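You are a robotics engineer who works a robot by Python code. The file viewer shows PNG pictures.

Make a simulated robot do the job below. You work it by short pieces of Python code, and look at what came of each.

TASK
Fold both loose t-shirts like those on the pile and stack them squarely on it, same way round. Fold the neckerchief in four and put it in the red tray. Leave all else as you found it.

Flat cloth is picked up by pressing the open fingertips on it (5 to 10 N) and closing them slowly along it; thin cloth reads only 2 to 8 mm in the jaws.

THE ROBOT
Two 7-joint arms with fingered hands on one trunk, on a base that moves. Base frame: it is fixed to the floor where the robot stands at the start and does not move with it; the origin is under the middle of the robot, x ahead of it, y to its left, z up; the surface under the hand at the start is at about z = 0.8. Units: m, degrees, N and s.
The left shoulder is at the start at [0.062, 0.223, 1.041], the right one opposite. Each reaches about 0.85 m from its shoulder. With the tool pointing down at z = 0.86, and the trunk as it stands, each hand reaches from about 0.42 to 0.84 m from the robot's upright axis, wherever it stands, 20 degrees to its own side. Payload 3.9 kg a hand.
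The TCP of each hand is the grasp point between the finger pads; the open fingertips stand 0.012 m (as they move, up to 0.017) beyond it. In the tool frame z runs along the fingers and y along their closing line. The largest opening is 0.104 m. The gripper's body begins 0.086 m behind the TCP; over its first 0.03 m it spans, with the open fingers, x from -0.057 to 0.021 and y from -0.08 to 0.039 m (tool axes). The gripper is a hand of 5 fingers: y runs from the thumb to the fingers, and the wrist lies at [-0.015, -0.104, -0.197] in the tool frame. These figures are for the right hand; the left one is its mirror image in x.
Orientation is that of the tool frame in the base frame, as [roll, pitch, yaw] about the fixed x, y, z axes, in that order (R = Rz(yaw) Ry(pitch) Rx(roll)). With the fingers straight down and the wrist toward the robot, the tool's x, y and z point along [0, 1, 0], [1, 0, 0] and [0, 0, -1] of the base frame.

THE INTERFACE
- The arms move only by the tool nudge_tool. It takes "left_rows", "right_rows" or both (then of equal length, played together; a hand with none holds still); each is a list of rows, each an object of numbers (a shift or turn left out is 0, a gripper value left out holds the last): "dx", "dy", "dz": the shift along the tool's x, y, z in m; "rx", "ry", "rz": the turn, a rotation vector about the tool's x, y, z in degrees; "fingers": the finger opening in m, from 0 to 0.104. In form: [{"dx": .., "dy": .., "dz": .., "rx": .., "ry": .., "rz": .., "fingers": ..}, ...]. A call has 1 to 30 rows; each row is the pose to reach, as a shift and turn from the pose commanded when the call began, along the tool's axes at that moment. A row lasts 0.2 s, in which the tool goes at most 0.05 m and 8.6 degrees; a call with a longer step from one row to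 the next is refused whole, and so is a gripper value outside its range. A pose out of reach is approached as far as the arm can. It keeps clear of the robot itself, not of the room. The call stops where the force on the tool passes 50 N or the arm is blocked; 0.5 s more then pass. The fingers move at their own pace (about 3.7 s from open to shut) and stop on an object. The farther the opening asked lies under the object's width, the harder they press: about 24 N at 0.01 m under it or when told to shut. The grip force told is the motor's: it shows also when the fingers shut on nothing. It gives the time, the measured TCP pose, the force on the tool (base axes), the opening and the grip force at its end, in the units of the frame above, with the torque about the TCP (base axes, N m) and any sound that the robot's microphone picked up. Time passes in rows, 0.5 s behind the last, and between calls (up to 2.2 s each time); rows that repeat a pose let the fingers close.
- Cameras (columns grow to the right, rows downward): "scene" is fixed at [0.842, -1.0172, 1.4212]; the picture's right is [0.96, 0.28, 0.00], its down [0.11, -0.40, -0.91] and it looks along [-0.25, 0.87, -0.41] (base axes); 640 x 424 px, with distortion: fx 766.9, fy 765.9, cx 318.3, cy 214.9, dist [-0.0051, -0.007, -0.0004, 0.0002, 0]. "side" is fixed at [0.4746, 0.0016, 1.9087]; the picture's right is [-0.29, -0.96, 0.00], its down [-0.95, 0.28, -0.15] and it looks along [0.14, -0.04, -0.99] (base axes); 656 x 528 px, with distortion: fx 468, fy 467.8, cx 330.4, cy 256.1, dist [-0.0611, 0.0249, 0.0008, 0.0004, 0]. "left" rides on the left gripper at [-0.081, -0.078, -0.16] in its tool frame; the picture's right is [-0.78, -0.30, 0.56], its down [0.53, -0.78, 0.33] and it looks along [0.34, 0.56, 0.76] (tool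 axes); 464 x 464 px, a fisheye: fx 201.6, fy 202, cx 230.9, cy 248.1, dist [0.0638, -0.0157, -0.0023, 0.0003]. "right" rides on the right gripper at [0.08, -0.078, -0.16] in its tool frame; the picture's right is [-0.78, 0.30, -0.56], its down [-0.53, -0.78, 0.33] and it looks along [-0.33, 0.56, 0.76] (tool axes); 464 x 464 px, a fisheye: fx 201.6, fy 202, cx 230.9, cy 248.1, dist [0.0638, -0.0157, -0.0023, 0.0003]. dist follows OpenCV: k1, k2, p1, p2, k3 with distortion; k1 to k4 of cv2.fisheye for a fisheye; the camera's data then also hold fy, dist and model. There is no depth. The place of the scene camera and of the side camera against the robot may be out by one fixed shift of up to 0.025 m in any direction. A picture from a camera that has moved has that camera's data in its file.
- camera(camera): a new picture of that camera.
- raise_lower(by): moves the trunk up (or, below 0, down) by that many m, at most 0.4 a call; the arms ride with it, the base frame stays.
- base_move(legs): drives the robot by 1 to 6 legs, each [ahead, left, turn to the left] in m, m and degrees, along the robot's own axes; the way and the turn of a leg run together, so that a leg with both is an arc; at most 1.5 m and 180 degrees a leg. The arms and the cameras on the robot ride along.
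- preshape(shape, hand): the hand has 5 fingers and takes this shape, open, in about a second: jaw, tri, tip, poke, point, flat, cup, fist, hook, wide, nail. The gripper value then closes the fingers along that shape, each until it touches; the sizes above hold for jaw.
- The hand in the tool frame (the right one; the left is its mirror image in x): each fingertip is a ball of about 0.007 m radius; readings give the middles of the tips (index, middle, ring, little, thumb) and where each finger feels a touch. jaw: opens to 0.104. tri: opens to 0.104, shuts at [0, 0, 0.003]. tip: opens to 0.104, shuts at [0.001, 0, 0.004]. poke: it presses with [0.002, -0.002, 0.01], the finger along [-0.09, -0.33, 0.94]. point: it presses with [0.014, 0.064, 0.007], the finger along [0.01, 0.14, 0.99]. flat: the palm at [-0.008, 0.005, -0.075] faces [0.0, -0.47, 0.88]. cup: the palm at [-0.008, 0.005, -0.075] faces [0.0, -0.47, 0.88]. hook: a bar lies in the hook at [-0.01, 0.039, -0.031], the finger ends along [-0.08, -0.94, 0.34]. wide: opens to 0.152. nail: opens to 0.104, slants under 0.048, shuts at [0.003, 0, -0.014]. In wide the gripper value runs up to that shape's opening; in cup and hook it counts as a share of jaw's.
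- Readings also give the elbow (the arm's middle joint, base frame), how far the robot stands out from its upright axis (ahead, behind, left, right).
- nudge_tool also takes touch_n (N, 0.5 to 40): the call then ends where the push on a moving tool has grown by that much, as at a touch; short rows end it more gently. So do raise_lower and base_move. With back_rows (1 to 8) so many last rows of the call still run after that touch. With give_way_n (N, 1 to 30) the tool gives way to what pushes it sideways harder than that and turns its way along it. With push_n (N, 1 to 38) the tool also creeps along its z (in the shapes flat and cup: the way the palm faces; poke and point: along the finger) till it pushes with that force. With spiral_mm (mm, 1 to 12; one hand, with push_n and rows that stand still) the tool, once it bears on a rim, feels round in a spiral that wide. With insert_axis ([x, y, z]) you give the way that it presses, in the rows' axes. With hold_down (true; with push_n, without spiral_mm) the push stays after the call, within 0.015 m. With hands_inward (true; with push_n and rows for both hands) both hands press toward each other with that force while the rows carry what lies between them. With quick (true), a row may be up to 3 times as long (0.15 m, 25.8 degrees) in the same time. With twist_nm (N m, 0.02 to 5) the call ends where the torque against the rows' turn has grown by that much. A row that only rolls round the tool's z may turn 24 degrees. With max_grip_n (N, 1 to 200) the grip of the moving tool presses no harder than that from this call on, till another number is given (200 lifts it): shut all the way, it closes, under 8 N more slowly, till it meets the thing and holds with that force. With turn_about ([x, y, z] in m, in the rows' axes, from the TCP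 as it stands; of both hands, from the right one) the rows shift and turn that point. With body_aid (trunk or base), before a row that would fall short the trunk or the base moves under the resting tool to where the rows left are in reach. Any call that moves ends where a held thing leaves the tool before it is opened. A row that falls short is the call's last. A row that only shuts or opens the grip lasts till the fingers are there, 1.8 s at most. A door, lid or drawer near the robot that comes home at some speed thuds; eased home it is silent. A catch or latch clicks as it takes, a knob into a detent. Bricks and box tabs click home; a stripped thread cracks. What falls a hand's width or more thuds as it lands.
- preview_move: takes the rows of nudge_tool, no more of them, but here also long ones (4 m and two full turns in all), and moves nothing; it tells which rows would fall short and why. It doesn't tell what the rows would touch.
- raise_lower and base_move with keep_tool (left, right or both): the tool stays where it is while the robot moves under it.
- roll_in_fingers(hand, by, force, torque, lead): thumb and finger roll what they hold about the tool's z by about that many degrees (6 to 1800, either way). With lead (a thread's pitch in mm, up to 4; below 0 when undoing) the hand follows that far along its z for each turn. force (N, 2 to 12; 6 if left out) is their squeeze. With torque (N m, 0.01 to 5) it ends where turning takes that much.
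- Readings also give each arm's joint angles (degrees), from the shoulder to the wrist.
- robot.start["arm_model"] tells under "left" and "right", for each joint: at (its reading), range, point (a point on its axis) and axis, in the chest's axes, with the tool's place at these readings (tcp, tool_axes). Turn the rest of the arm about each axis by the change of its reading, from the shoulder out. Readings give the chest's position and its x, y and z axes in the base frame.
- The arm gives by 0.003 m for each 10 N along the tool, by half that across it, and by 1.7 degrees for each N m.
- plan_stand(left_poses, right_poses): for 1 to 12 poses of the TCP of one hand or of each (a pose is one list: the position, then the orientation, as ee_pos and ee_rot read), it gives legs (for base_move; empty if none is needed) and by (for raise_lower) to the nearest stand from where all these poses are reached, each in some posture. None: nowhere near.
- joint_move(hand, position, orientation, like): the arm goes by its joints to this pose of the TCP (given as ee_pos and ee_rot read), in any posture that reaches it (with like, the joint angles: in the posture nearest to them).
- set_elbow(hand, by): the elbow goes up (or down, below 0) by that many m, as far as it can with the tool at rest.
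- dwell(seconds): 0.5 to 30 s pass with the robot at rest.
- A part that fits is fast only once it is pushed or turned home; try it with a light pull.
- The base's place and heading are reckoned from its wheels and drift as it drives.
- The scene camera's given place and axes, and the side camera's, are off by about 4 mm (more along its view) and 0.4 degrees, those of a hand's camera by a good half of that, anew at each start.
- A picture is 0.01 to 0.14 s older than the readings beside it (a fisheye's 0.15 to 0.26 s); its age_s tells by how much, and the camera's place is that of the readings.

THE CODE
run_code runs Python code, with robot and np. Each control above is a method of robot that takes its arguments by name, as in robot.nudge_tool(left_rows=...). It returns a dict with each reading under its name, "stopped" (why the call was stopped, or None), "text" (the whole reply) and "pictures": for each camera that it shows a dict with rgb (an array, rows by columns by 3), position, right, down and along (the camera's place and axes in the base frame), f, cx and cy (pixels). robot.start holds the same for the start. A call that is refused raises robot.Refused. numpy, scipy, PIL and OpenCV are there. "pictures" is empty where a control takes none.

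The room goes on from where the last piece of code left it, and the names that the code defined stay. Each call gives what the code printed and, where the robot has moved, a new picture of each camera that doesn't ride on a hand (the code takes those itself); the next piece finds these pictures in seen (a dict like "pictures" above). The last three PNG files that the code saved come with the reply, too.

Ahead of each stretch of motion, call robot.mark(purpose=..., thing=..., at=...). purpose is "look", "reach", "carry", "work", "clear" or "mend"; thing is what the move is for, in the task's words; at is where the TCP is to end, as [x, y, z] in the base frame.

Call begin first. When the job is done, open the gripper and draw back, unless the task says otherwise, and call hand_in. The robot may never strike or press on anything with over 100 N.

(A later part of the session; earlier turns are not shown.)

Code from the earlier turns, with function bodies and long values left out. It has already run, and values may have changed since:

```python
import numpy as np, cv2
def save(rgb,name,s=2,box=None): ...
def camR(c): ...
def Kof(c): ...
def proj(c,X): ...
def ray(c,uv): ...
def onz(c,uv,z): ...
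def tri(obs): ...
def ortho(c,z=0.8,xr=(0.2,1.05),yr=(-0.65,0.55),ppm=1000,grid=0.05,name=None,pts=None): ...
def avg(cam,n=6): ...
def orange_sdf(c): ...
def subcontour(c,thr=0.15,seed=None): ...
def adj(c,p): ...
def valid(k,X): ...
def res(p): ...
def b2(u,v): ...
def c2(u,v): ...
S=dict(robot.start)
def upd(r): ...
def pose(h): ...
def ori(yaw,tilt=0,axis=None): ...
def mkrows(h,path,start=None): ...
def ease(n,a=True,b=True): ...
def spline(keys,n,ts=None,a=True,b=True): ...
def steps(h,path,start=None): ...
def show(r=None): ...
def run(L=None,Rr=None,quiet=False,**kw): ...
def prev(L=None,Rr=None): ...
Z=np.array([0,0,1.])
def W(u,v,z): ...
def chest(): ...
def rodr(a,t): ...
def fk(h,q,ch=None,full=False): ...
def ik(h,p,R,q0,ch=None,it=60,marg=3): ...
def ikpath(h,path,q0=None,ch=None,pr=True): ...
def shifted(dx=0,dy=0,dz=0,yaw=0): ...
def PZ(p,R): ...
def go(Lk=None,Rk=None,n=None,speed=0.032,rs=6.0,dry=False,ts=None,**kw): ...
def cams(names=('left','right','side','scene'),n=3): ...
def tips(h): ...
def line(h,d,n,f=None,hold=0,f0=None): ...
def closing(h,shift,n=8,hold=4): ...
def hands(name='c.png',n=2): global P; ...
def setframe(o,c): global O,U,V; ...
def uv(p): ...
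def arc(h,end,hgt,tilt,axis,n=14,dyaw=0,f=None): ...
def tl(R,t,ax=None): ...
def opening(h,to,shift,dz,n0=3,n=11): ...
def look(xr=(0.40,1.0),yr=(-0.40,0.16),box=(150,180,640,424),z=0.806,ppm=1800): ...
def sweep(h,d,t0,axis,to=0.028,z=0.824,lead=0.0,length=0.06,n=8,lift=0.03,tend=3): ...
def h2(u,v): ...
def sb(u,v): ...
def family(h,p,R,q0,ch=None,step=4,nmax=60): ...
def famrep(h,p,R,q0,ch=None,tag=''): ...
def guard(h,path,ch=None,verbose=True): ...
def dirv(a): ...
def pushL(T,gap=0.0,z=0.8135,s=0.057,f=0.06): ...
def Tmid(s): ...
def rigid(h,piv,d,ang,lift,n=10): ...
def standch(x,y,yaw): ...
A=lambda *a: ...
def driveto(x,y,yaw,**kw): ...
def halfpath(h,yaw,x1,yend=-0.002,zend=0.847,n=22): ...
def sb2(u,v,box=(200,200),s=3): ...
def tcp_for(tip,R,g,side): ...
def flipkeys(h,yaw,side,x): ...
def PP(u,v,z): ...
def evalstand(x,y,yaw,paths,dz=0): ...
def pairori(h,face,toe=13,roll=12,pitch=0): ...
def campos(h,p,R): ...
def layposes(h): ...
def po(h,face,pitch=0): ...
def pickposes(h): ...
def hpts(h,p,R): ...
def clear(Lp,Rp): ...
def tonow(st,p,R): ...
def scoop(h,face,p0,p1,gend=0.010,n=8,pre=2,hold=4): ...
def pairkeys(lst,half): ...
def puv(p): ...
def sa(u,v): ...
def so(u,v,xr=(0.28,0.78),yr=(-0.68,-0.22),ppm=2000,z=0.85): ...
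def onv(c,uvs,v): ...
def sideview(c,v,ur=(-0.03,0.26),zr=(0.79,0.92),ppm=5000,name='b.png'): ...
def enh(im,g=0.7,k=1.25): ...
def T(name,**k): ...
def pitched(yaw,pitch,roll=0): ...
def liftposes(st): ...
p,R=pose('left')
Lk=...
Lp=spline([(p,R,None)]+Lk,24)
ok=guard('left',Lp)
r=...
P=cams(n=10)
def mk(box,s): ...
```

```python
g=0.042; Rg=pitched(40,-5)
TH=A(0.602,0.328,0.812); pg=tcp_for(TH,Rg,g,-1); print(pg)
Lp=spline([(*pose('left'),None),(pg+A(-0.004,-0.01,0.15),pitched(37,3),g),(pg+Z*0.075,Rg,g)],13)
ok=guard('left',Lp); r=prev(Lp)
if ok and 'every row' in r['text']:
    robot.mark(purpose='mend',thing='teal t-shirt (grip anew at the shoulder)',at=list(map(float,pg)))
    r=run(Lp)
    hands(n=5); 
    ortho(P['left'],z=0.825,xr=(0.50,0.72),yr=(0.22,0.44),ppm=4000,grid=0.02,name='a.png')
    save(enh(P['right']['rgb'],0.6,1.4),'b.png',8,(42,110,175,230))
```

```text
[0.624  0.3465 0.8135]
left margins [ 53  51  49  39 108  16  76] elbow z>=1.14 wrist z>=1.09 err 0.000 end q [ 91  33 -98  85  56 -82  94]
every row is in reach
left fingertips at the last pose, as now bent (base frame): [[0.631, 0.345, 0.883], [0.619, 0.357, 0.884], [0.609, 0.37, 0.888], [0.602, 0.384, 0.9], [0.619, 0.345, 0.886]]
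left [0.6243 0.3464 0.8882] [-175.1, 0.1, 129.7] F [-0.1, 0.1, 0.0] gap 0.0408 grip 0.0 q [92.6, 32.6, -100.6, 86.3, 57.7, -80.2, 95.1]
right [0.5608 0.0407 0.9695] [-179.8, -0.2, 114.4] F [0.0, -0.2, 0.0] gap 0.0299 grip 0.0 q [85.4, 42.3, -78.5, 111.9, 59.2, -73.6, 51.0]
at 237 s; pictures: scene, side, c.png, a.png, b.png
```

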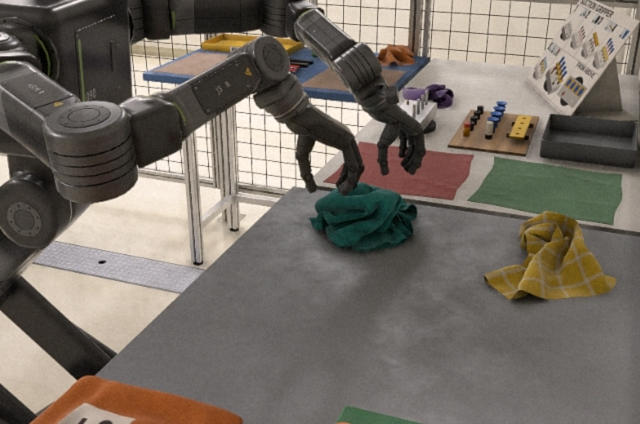

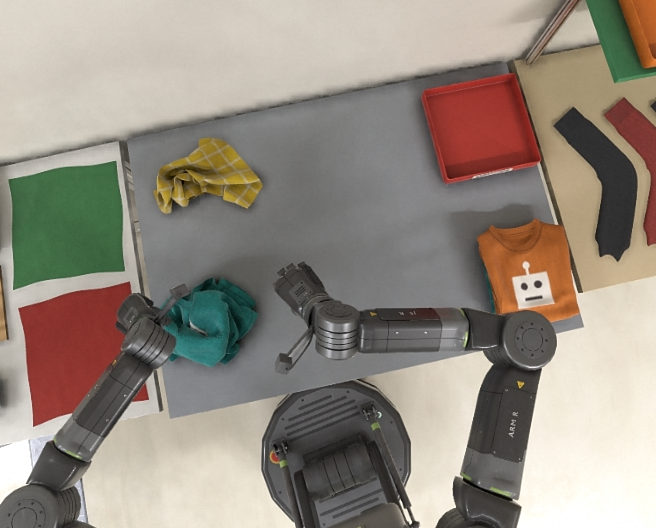

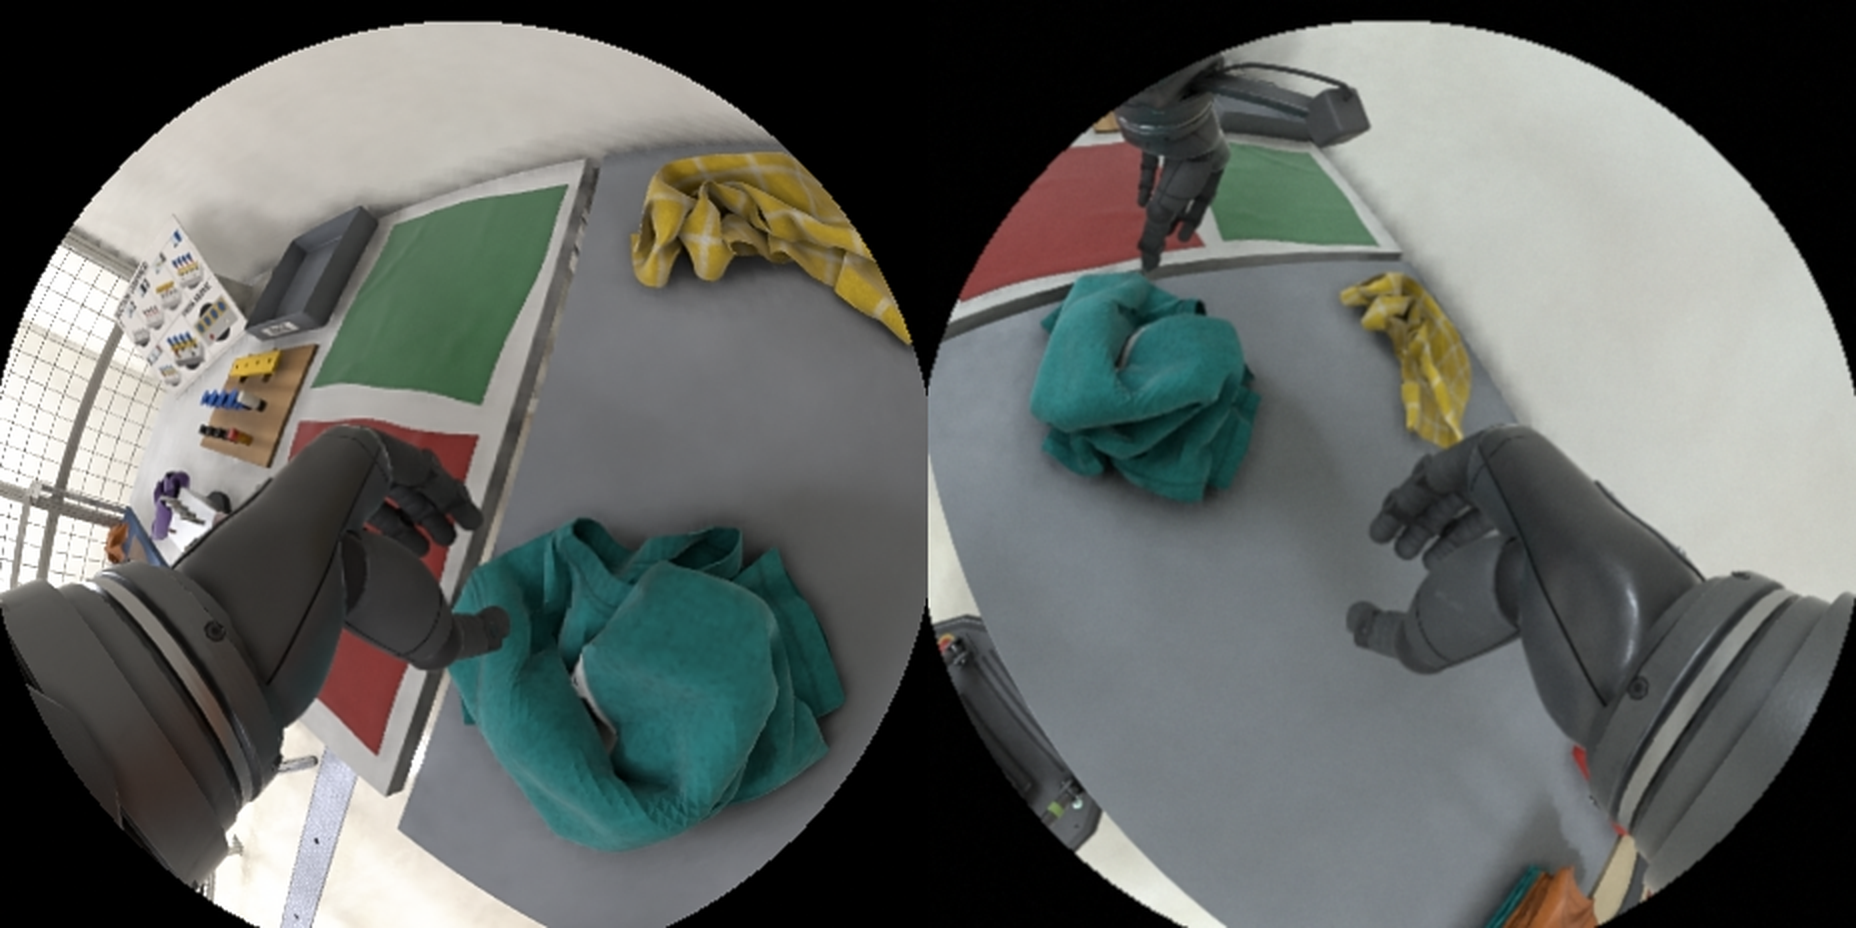

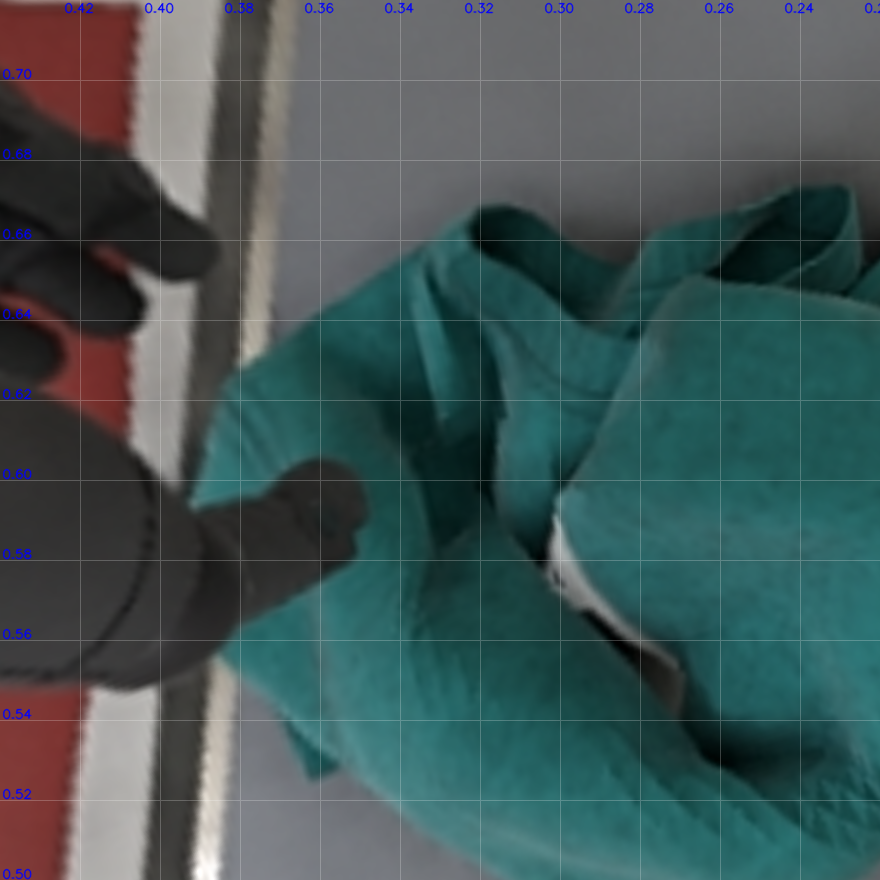

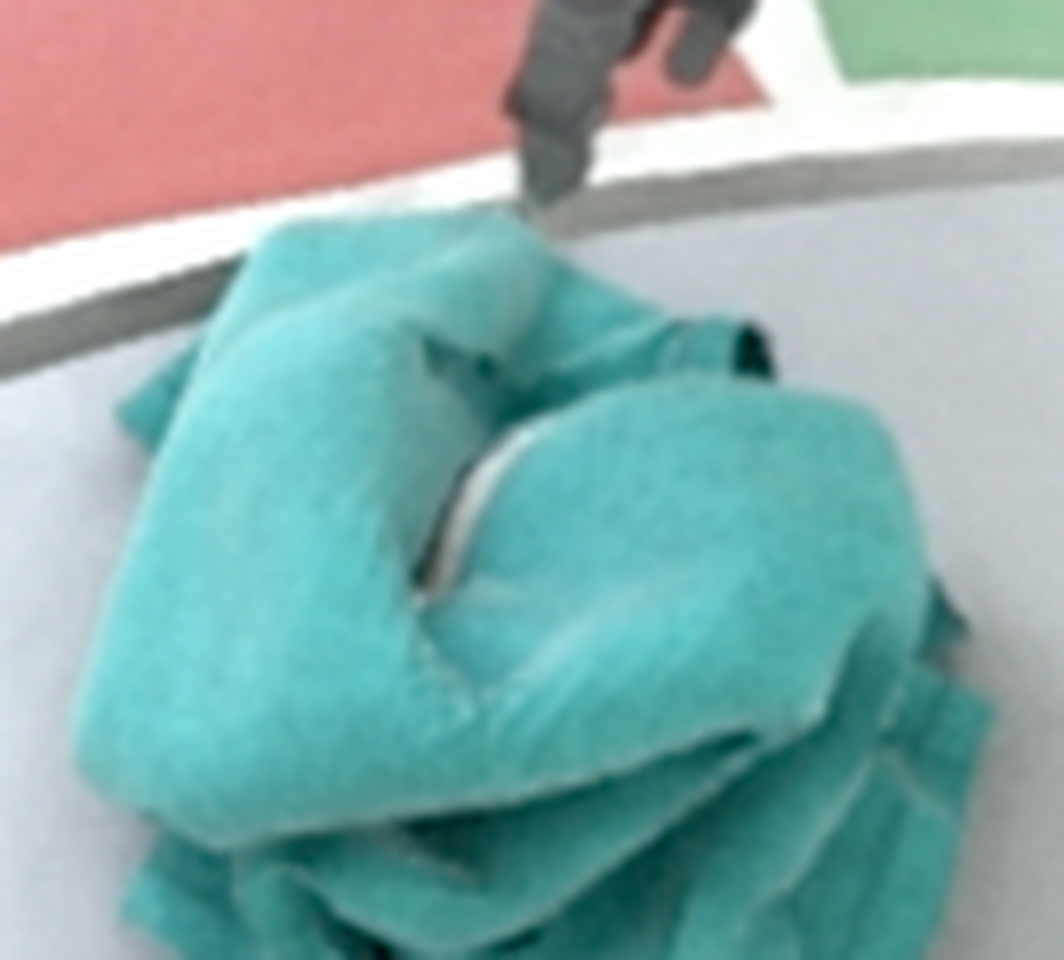

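```python
print(tri([(P['left'],h2(585,160)),(P['right'],h2(1401,252)),(P['side'],(118.8,141.5))]))
print(tri([(P['left'],h2(388,795)),(P['side'],(157.5,411.5))]))
print(np.round(onz(P['left'],[h2(604,157),h2(520,450),h2(398,828)],0.801),3))
for yaw,roll in [(35,0),(30,6),(28,8)]:
    g=0.040; Rg=pitched(yaw,-4,roll); pg=tcp_for(A(0.608,0.324,0.812),Rg,g,-1)
    print(yaw,np.round(pg,3),np.round(pg+Rg.apply(np.array(S['left_fingertips'])),3).tolist())
```

```text
(array([1.067 , 0.3678, 0.8056]), [array([-0.5,  0. ]), array([-0.8, -0.8]), array([ 1.9, -1. ])])
(array([0.4056, 0.4425, 0.7782]), [array([-0.6, -0.5]), array([0.7, 0.1])])
[[1.072 0.346 0.801]
 [0.717 0.382 0.801]
 [0.4   0.407 0.801]]
35 [0.631 0.34  0.814] [[0.657, 0.351, 0.808], [0.647, 0.365, 0.808], [0.638, 0.379, 0.811], [0.633, 0.393, 0.824], [0.607, 0.323, 0.814]]
30 [0.632 0.337 0.814] [[0.659, 0.347, 0.808], [0.65, 0.361, 0.809], [0.643, 0.376, 0.814], [0.64, 0.39, 0.828], [0.607, 0.323, 0.813]]
28 [0.633 0.337 0.814] [[0.66, 0.345, 0.808], [0.652, 0.36, 0.809], [0.645, 0.375, 0.815], [0.642, 0.388, 0.83], [0.607, 0.323, 0.813]]
at 237 s; pictures: none, as the robot has not moved
```

```python
g=0.040; Rg=pitched(33,-4,2); pg=tcp_for(A(0.607,0.325,0.812),Rg,g,-1)
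Lp=spline([(*pose('left'),None),(pg+A(0.003,0.002,0.03),Rg,g),(pg+Z*0.005,Rg,g)],8)
ok=guard('left',Lp); r=prev(Lp)
if ok and 'every row' in r['text']:
    r=run(Lp)
    r=run(line('left',[0,0,0],1,hold=3),push_n=7)
    print(tips('left')); hands(); save(enh(P['left']['rgb']),'a.png',6,(170,200,350,380))
```

```text
left margins [ 78  52  43  59 107  36  78] elbow z>=1.12 wrist z>=1.02 err 0.000 end q [  86   29 -104   81   52  -72   92]
every row is in reach
left fingertips at the last pose, as now bent (base frame): [[0.656, 0.351, 0.813], [0.647, 0.365, 0.814], [0.639, 0.38, 0.817], [0.633, 0.394, 0.831], [0.606, 0.325, 0.819]]
left [0.6297 0.3407 0.8193] [-176.1, -2.2, 123.0] F [-0.1, -0.2, 0.1] gap 0.04 grip 0.0 q [86.6, 29.6, -104.3, 81.5, 52.0, -72.3, 92.2]
right [0.5608 0.0406 0.9695] [-179.8, -0.3, 114.4] F [0.2, -0.1, 0.1] gap 0.0299 grip 0.0 q [85.4, 42.3, -78.5, 111.9, 59.2, -73.6, 51.0]
left [0.6306 0.3404 0.8142] [-176.5, -2.0, 123.2] F [-0.4, 1.0, 6.5] gap 0.0403 grip 0.0 q [85.9, 29.3, -104.4, 80.8, 51.1, -71.8, 92.7]
right [0.5605 0.0405 0.9696] [-179.8, -0.3, 114.4] F [-0.1, -0.1, -0.2] gap 0.0299 grip 0.1 q [85.4, 42.2, -78.6, 111.8, 59.2, -73.5, 51.0]
[[0.6548 0.3498 0.8087]
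 [0.6468 0.3641 0.8081]
 [0.6393 0.3794 0.8136]
 [0.6336 0.3927 0.8263]
 [0.6063 0.3247 0.813 ]]
at 241 s; pictures: scene, side, c.png, a.png
```

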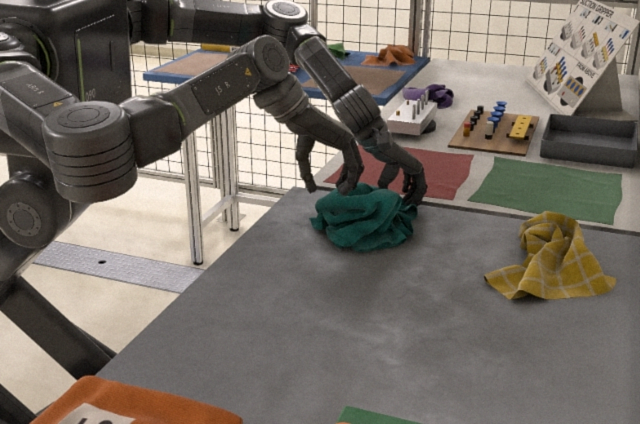

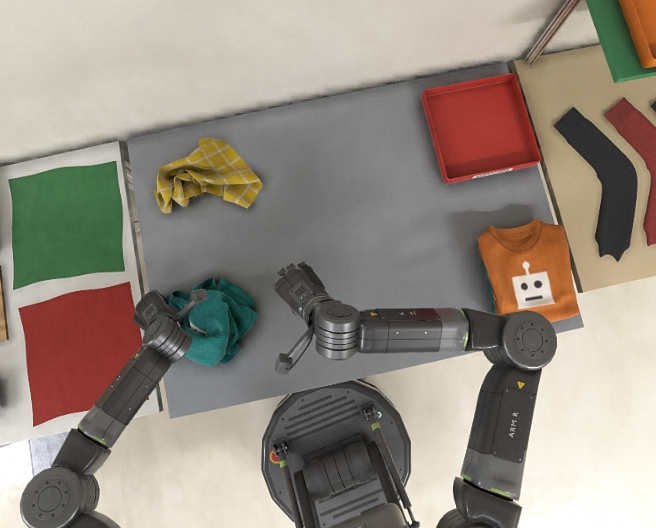

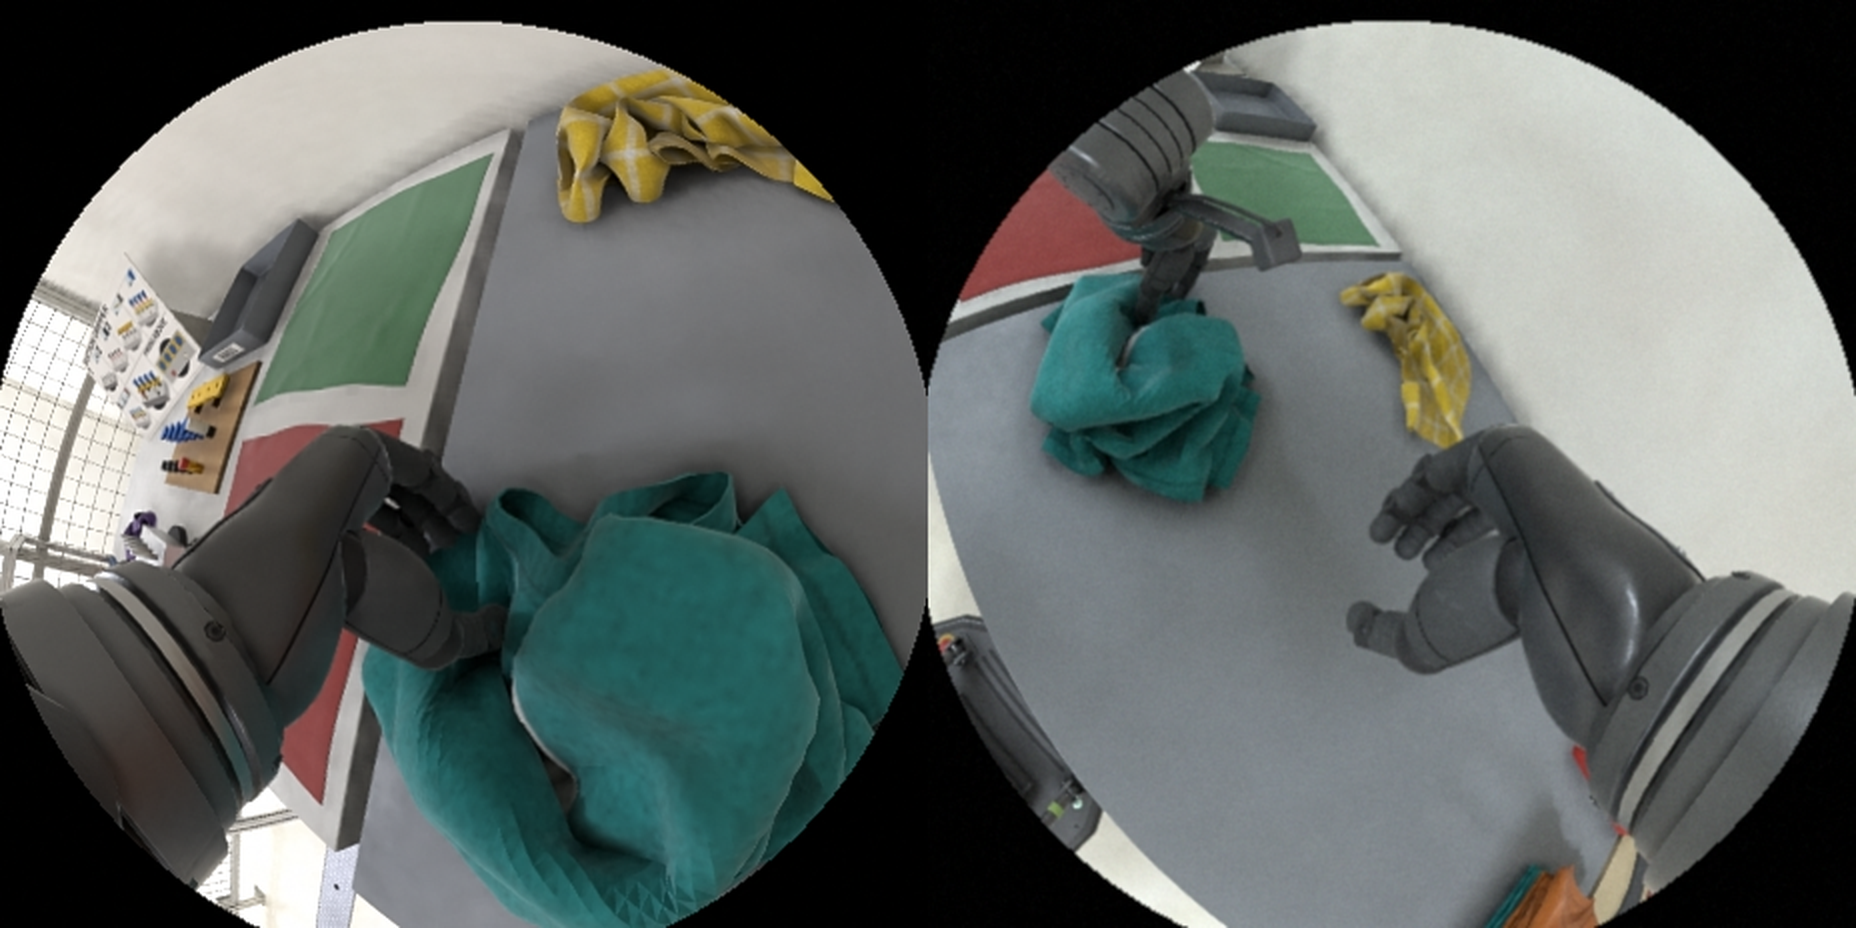

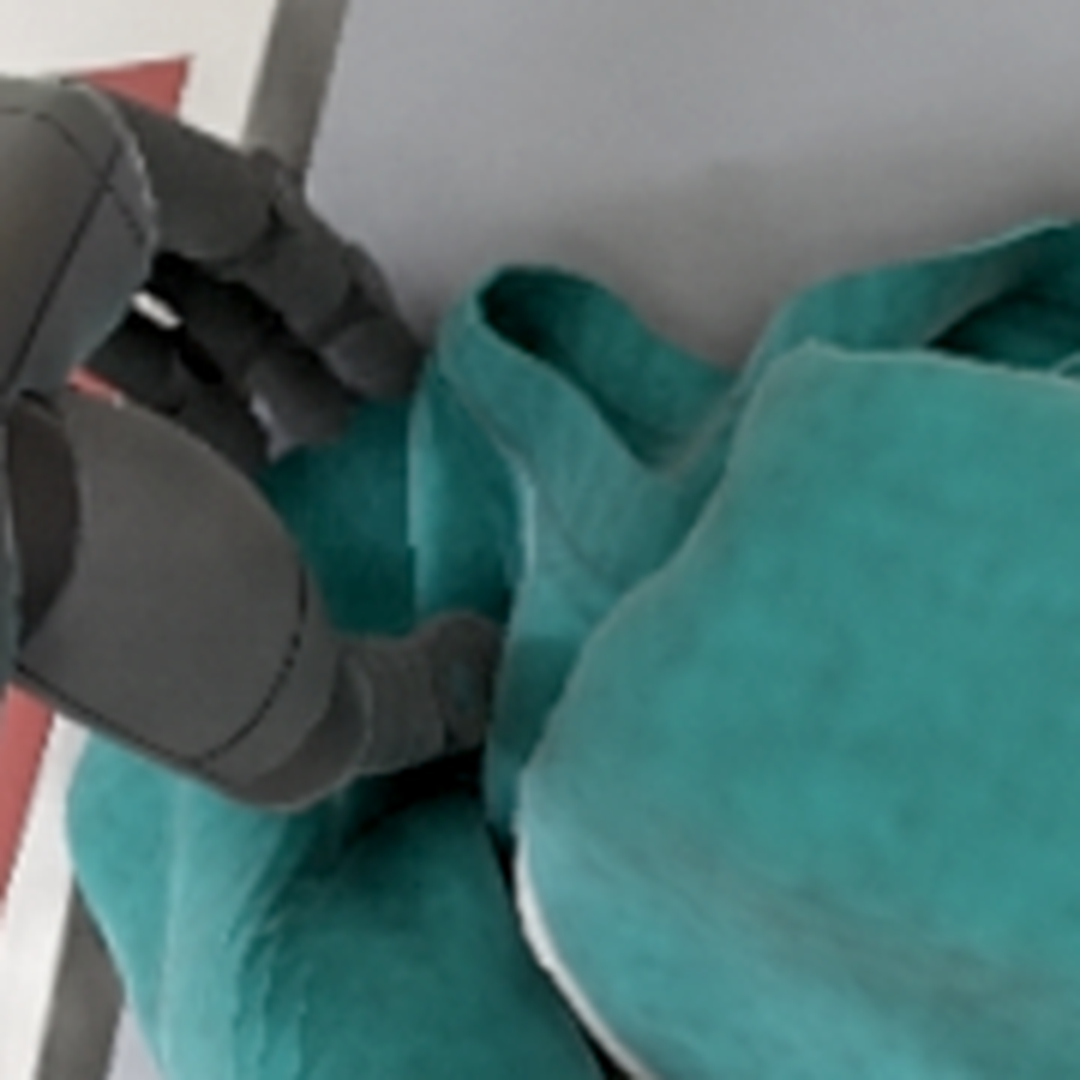

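```python
Lp=scoop('left',33,0,-1,n=9,pre=0,hold=4)
r=run(Lp,push_n=7,max_grip_n=12)
p,R=pose('left')
Lk=[(p+A(0.003,0.0,0.04),pitched(33,-2),None),(p+A(0.008,-0.015,0.13),pitched(28,5),None)]
Lp=spline([(p,R,None)]+Lk,10)
ok=guard('left',Lp); r=prev(Lp)
if ok and 'every row' in r['text']:
    robot.mark(purpose='work',thing='teal t-shirt (lift it by the shoulder)',at=[0.62,0.2,1.33])
    r=run(Lp,max_grip_n=12)
    hands(); save(enh(P['left']['rgb']),'a.png',6,(170,200,350,380)); save(enh(P['scene']['rgb']),'b.png',5,(290,90,460,270))
```

```text
left [0.6142 0.3288 0.8128] [-177.1, -1.6, 123.0] F [1.4, 0.2, 7.6] gap 0.0081 grip 12.0 q [85.5, 30.1, -104.4, 85.8, 48.8, -74.0, 96.6]
right [0.5607 0.0404 0.9695] [-179.8, -0.3, 114.4] F [-0.2, -0.3, 0.2] gap 0.0299 grip 0.0 q [85.4, 42.2, -78.6, 111.8, 59.2, -73.5, 50.9]
left margins [ 73  53  43  48 114  34  76] elbow z>=1.12 wrist z>=1.02 err 0.000 end q [  97   33 -101   96   50  -81   93]
every row is in reach
left fingertips at the last pose, as now bent (base frame): [[0.632, 0.314, 0.936], [0.625, 0.328, 0.937], [0.614, 0.341, 0.938], [0.607, 0.354, 0.952], [0.617, 0.311, 0.937]]
left [0.6206 0.3135 0.9387] [175.4, -0.3, 118.4] F [0.0, 0.3, -0.6] gap 0.0073 grip 11.8 q [96.9, 32.8, -100.5, 96.7, 50.2, -82.1, 93.9]
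right [0.5608 0.0406 0.9695] [-179.8, -0.3, 114.4] F [-0.7, -0.1, -0.2] gap 0.0299 grip 0.1 q [85.4, 42.3, -78.5, 111.9, 59.2, -73.6, 51.0]
at 249 s; pictures: scene, side, c.png, a.png, b.png
```

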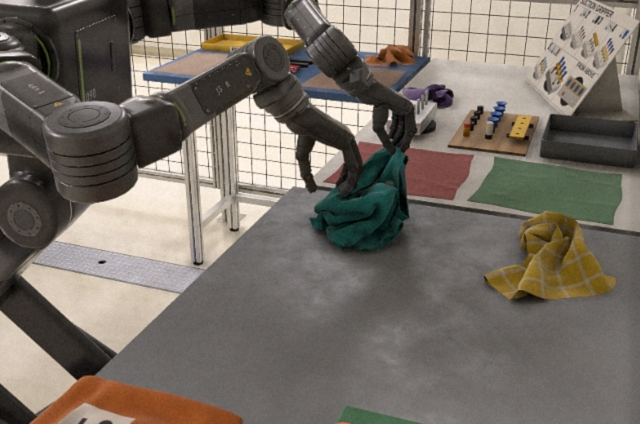

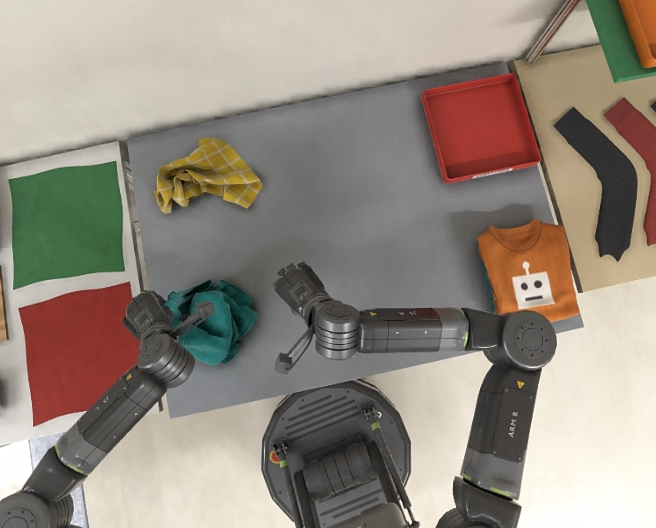

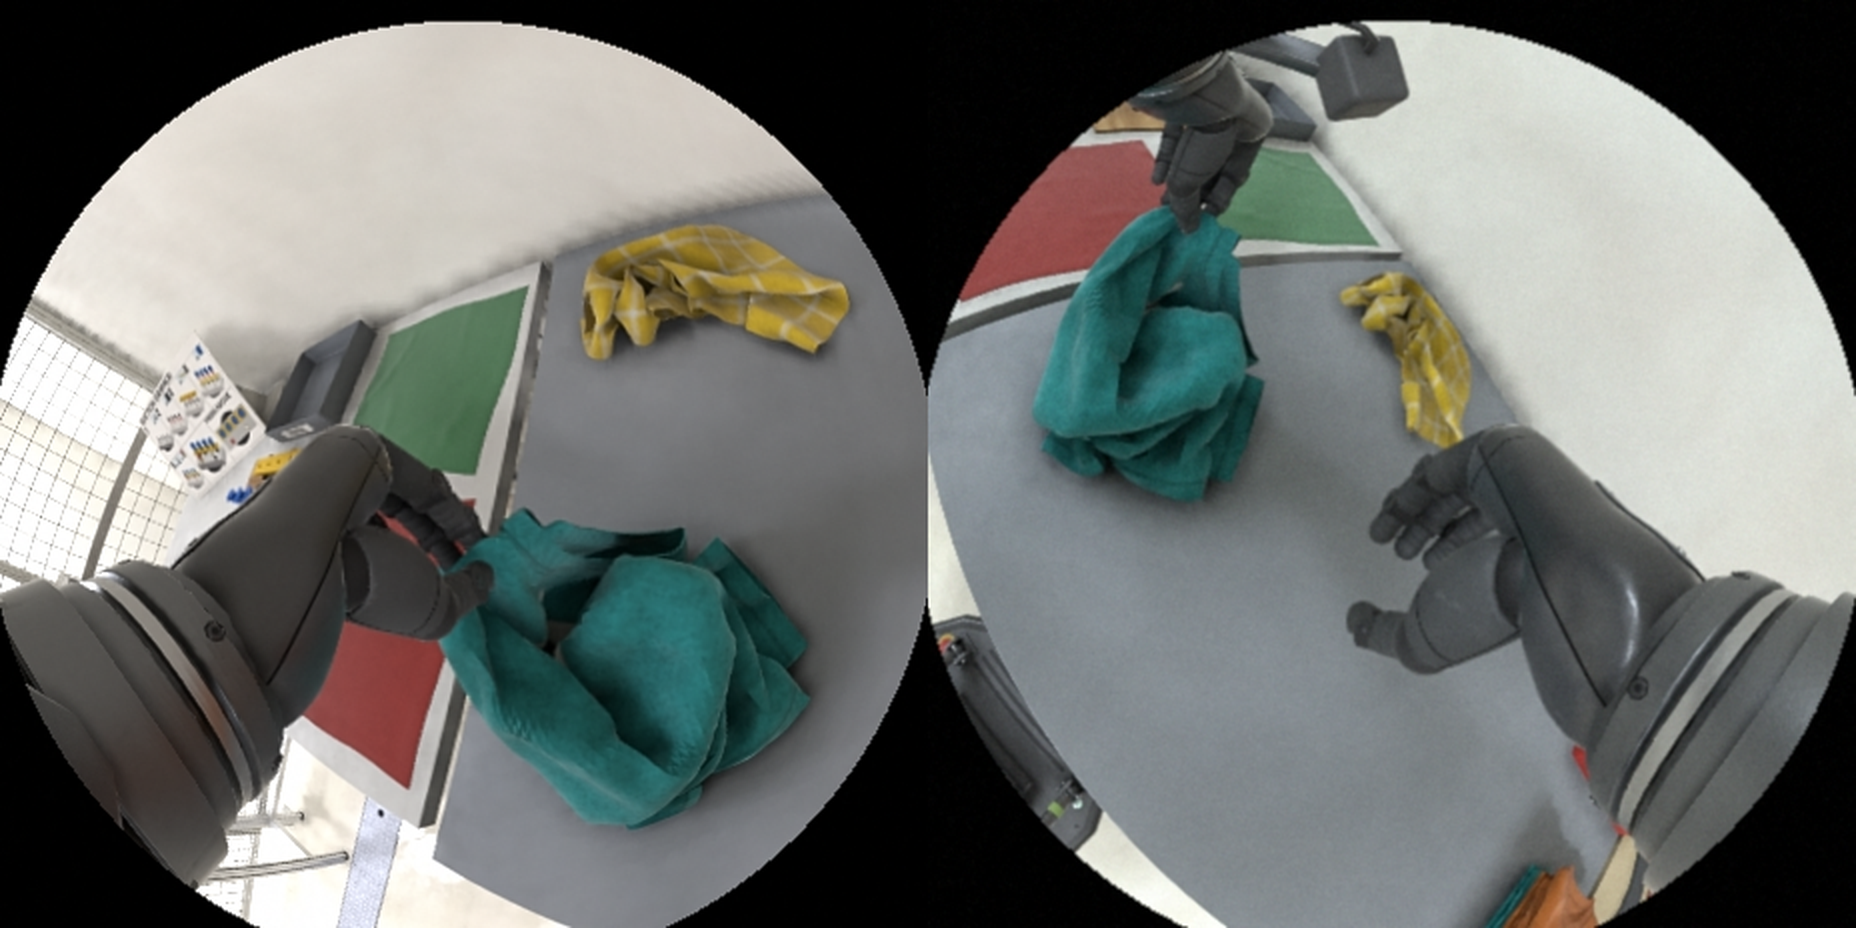

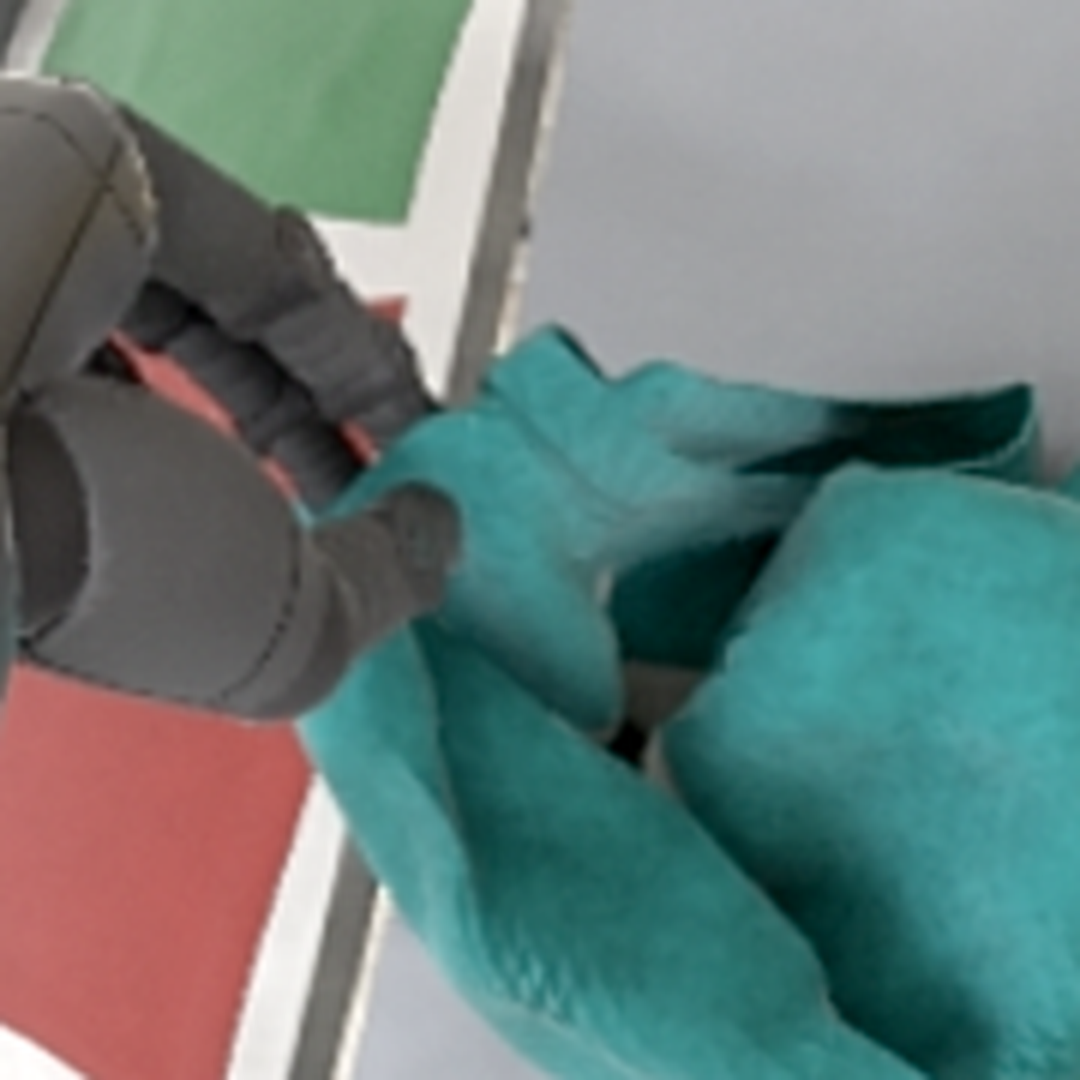

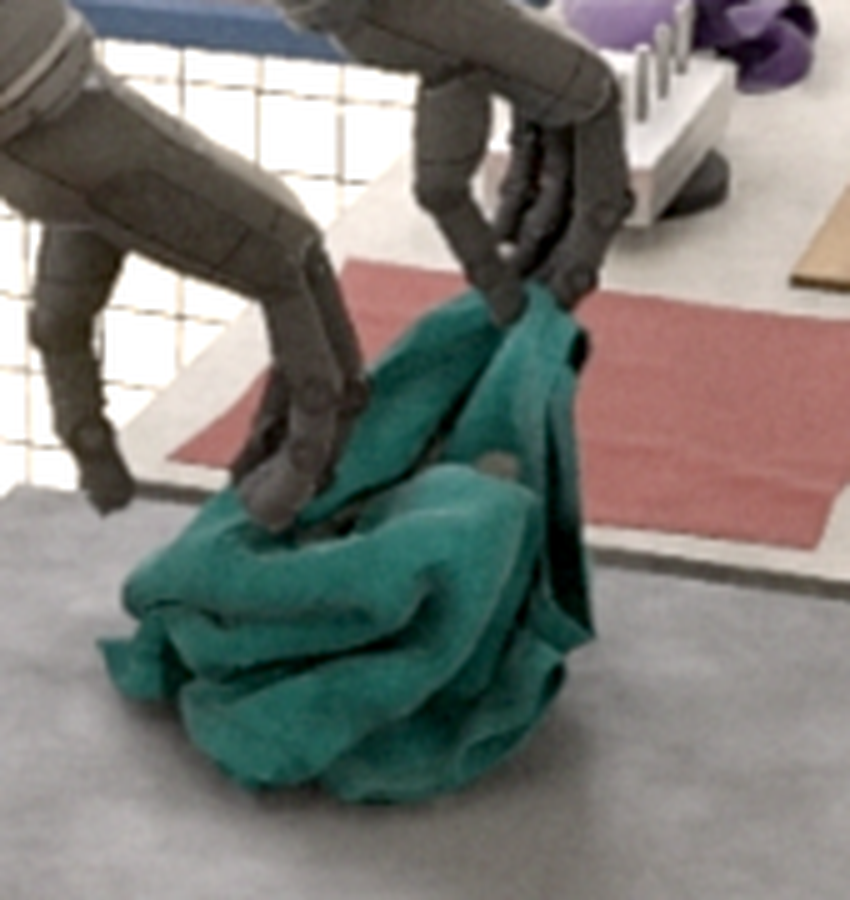

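```python
p,R=pose('left')
Lk=[(A(0.625,0.275,1.06),pitched(18,12),None),(A(0.63,0.225,1.22),pitched(0,22),None)]
Lp=spline([(p,R,None)]+Lk,20)
print(steps('left',Lp))
ok=guard('left',Lp); r=prev(Lp)
if ok and 'every row' in r['text']:
    r=run(Lp,max_grip_n=12)
    hands(n=4); save(enh(P['scene']['rgb']),'b.png',4,(280,0,520,290)); save(enh(P['side']['rgb']),'a.png',4,(40,130,330,400))
```

```text
[np.float64(0.01800488568936956), np.float64(2.2085236877974896)]
left margins [ 51  52  47  44 103  31  79] elbow z>=1.17 wrist z>=1.13 err 0.000 end q [119  29 -87  95  61 -76  65]
every row is in reach
left fingertips at the last pose, as now bent (base frame): [[0.64, 0.218, 1.22], [0.64, 0.235, 1.221], [0.635, 0.251, 1.221], [0.632, 0.266, 1.234], [0.625, 0.224, 1.217]]
left [0.6299 0.224  1.2202] [158.0, -0.4, 89.7] F [0.1, -0.2, -0.9] gap 0.0073 grip 12.0 q [118.5, 29.3, -86.0, 95.0, 61.1, -76.8, 64.4]
right [0.5608 0.0404 0.9695] [-179.8, -0.3, 114.4] F [-0.1, 0.1, 0.0] gap 0.0299 grip 0.0 q [85.5, 42.3, -78.5, 111.9, 59.3, -73.6, 51.0]
at 254 s; pictures: scene, side, c.png, b.png, a.png
```

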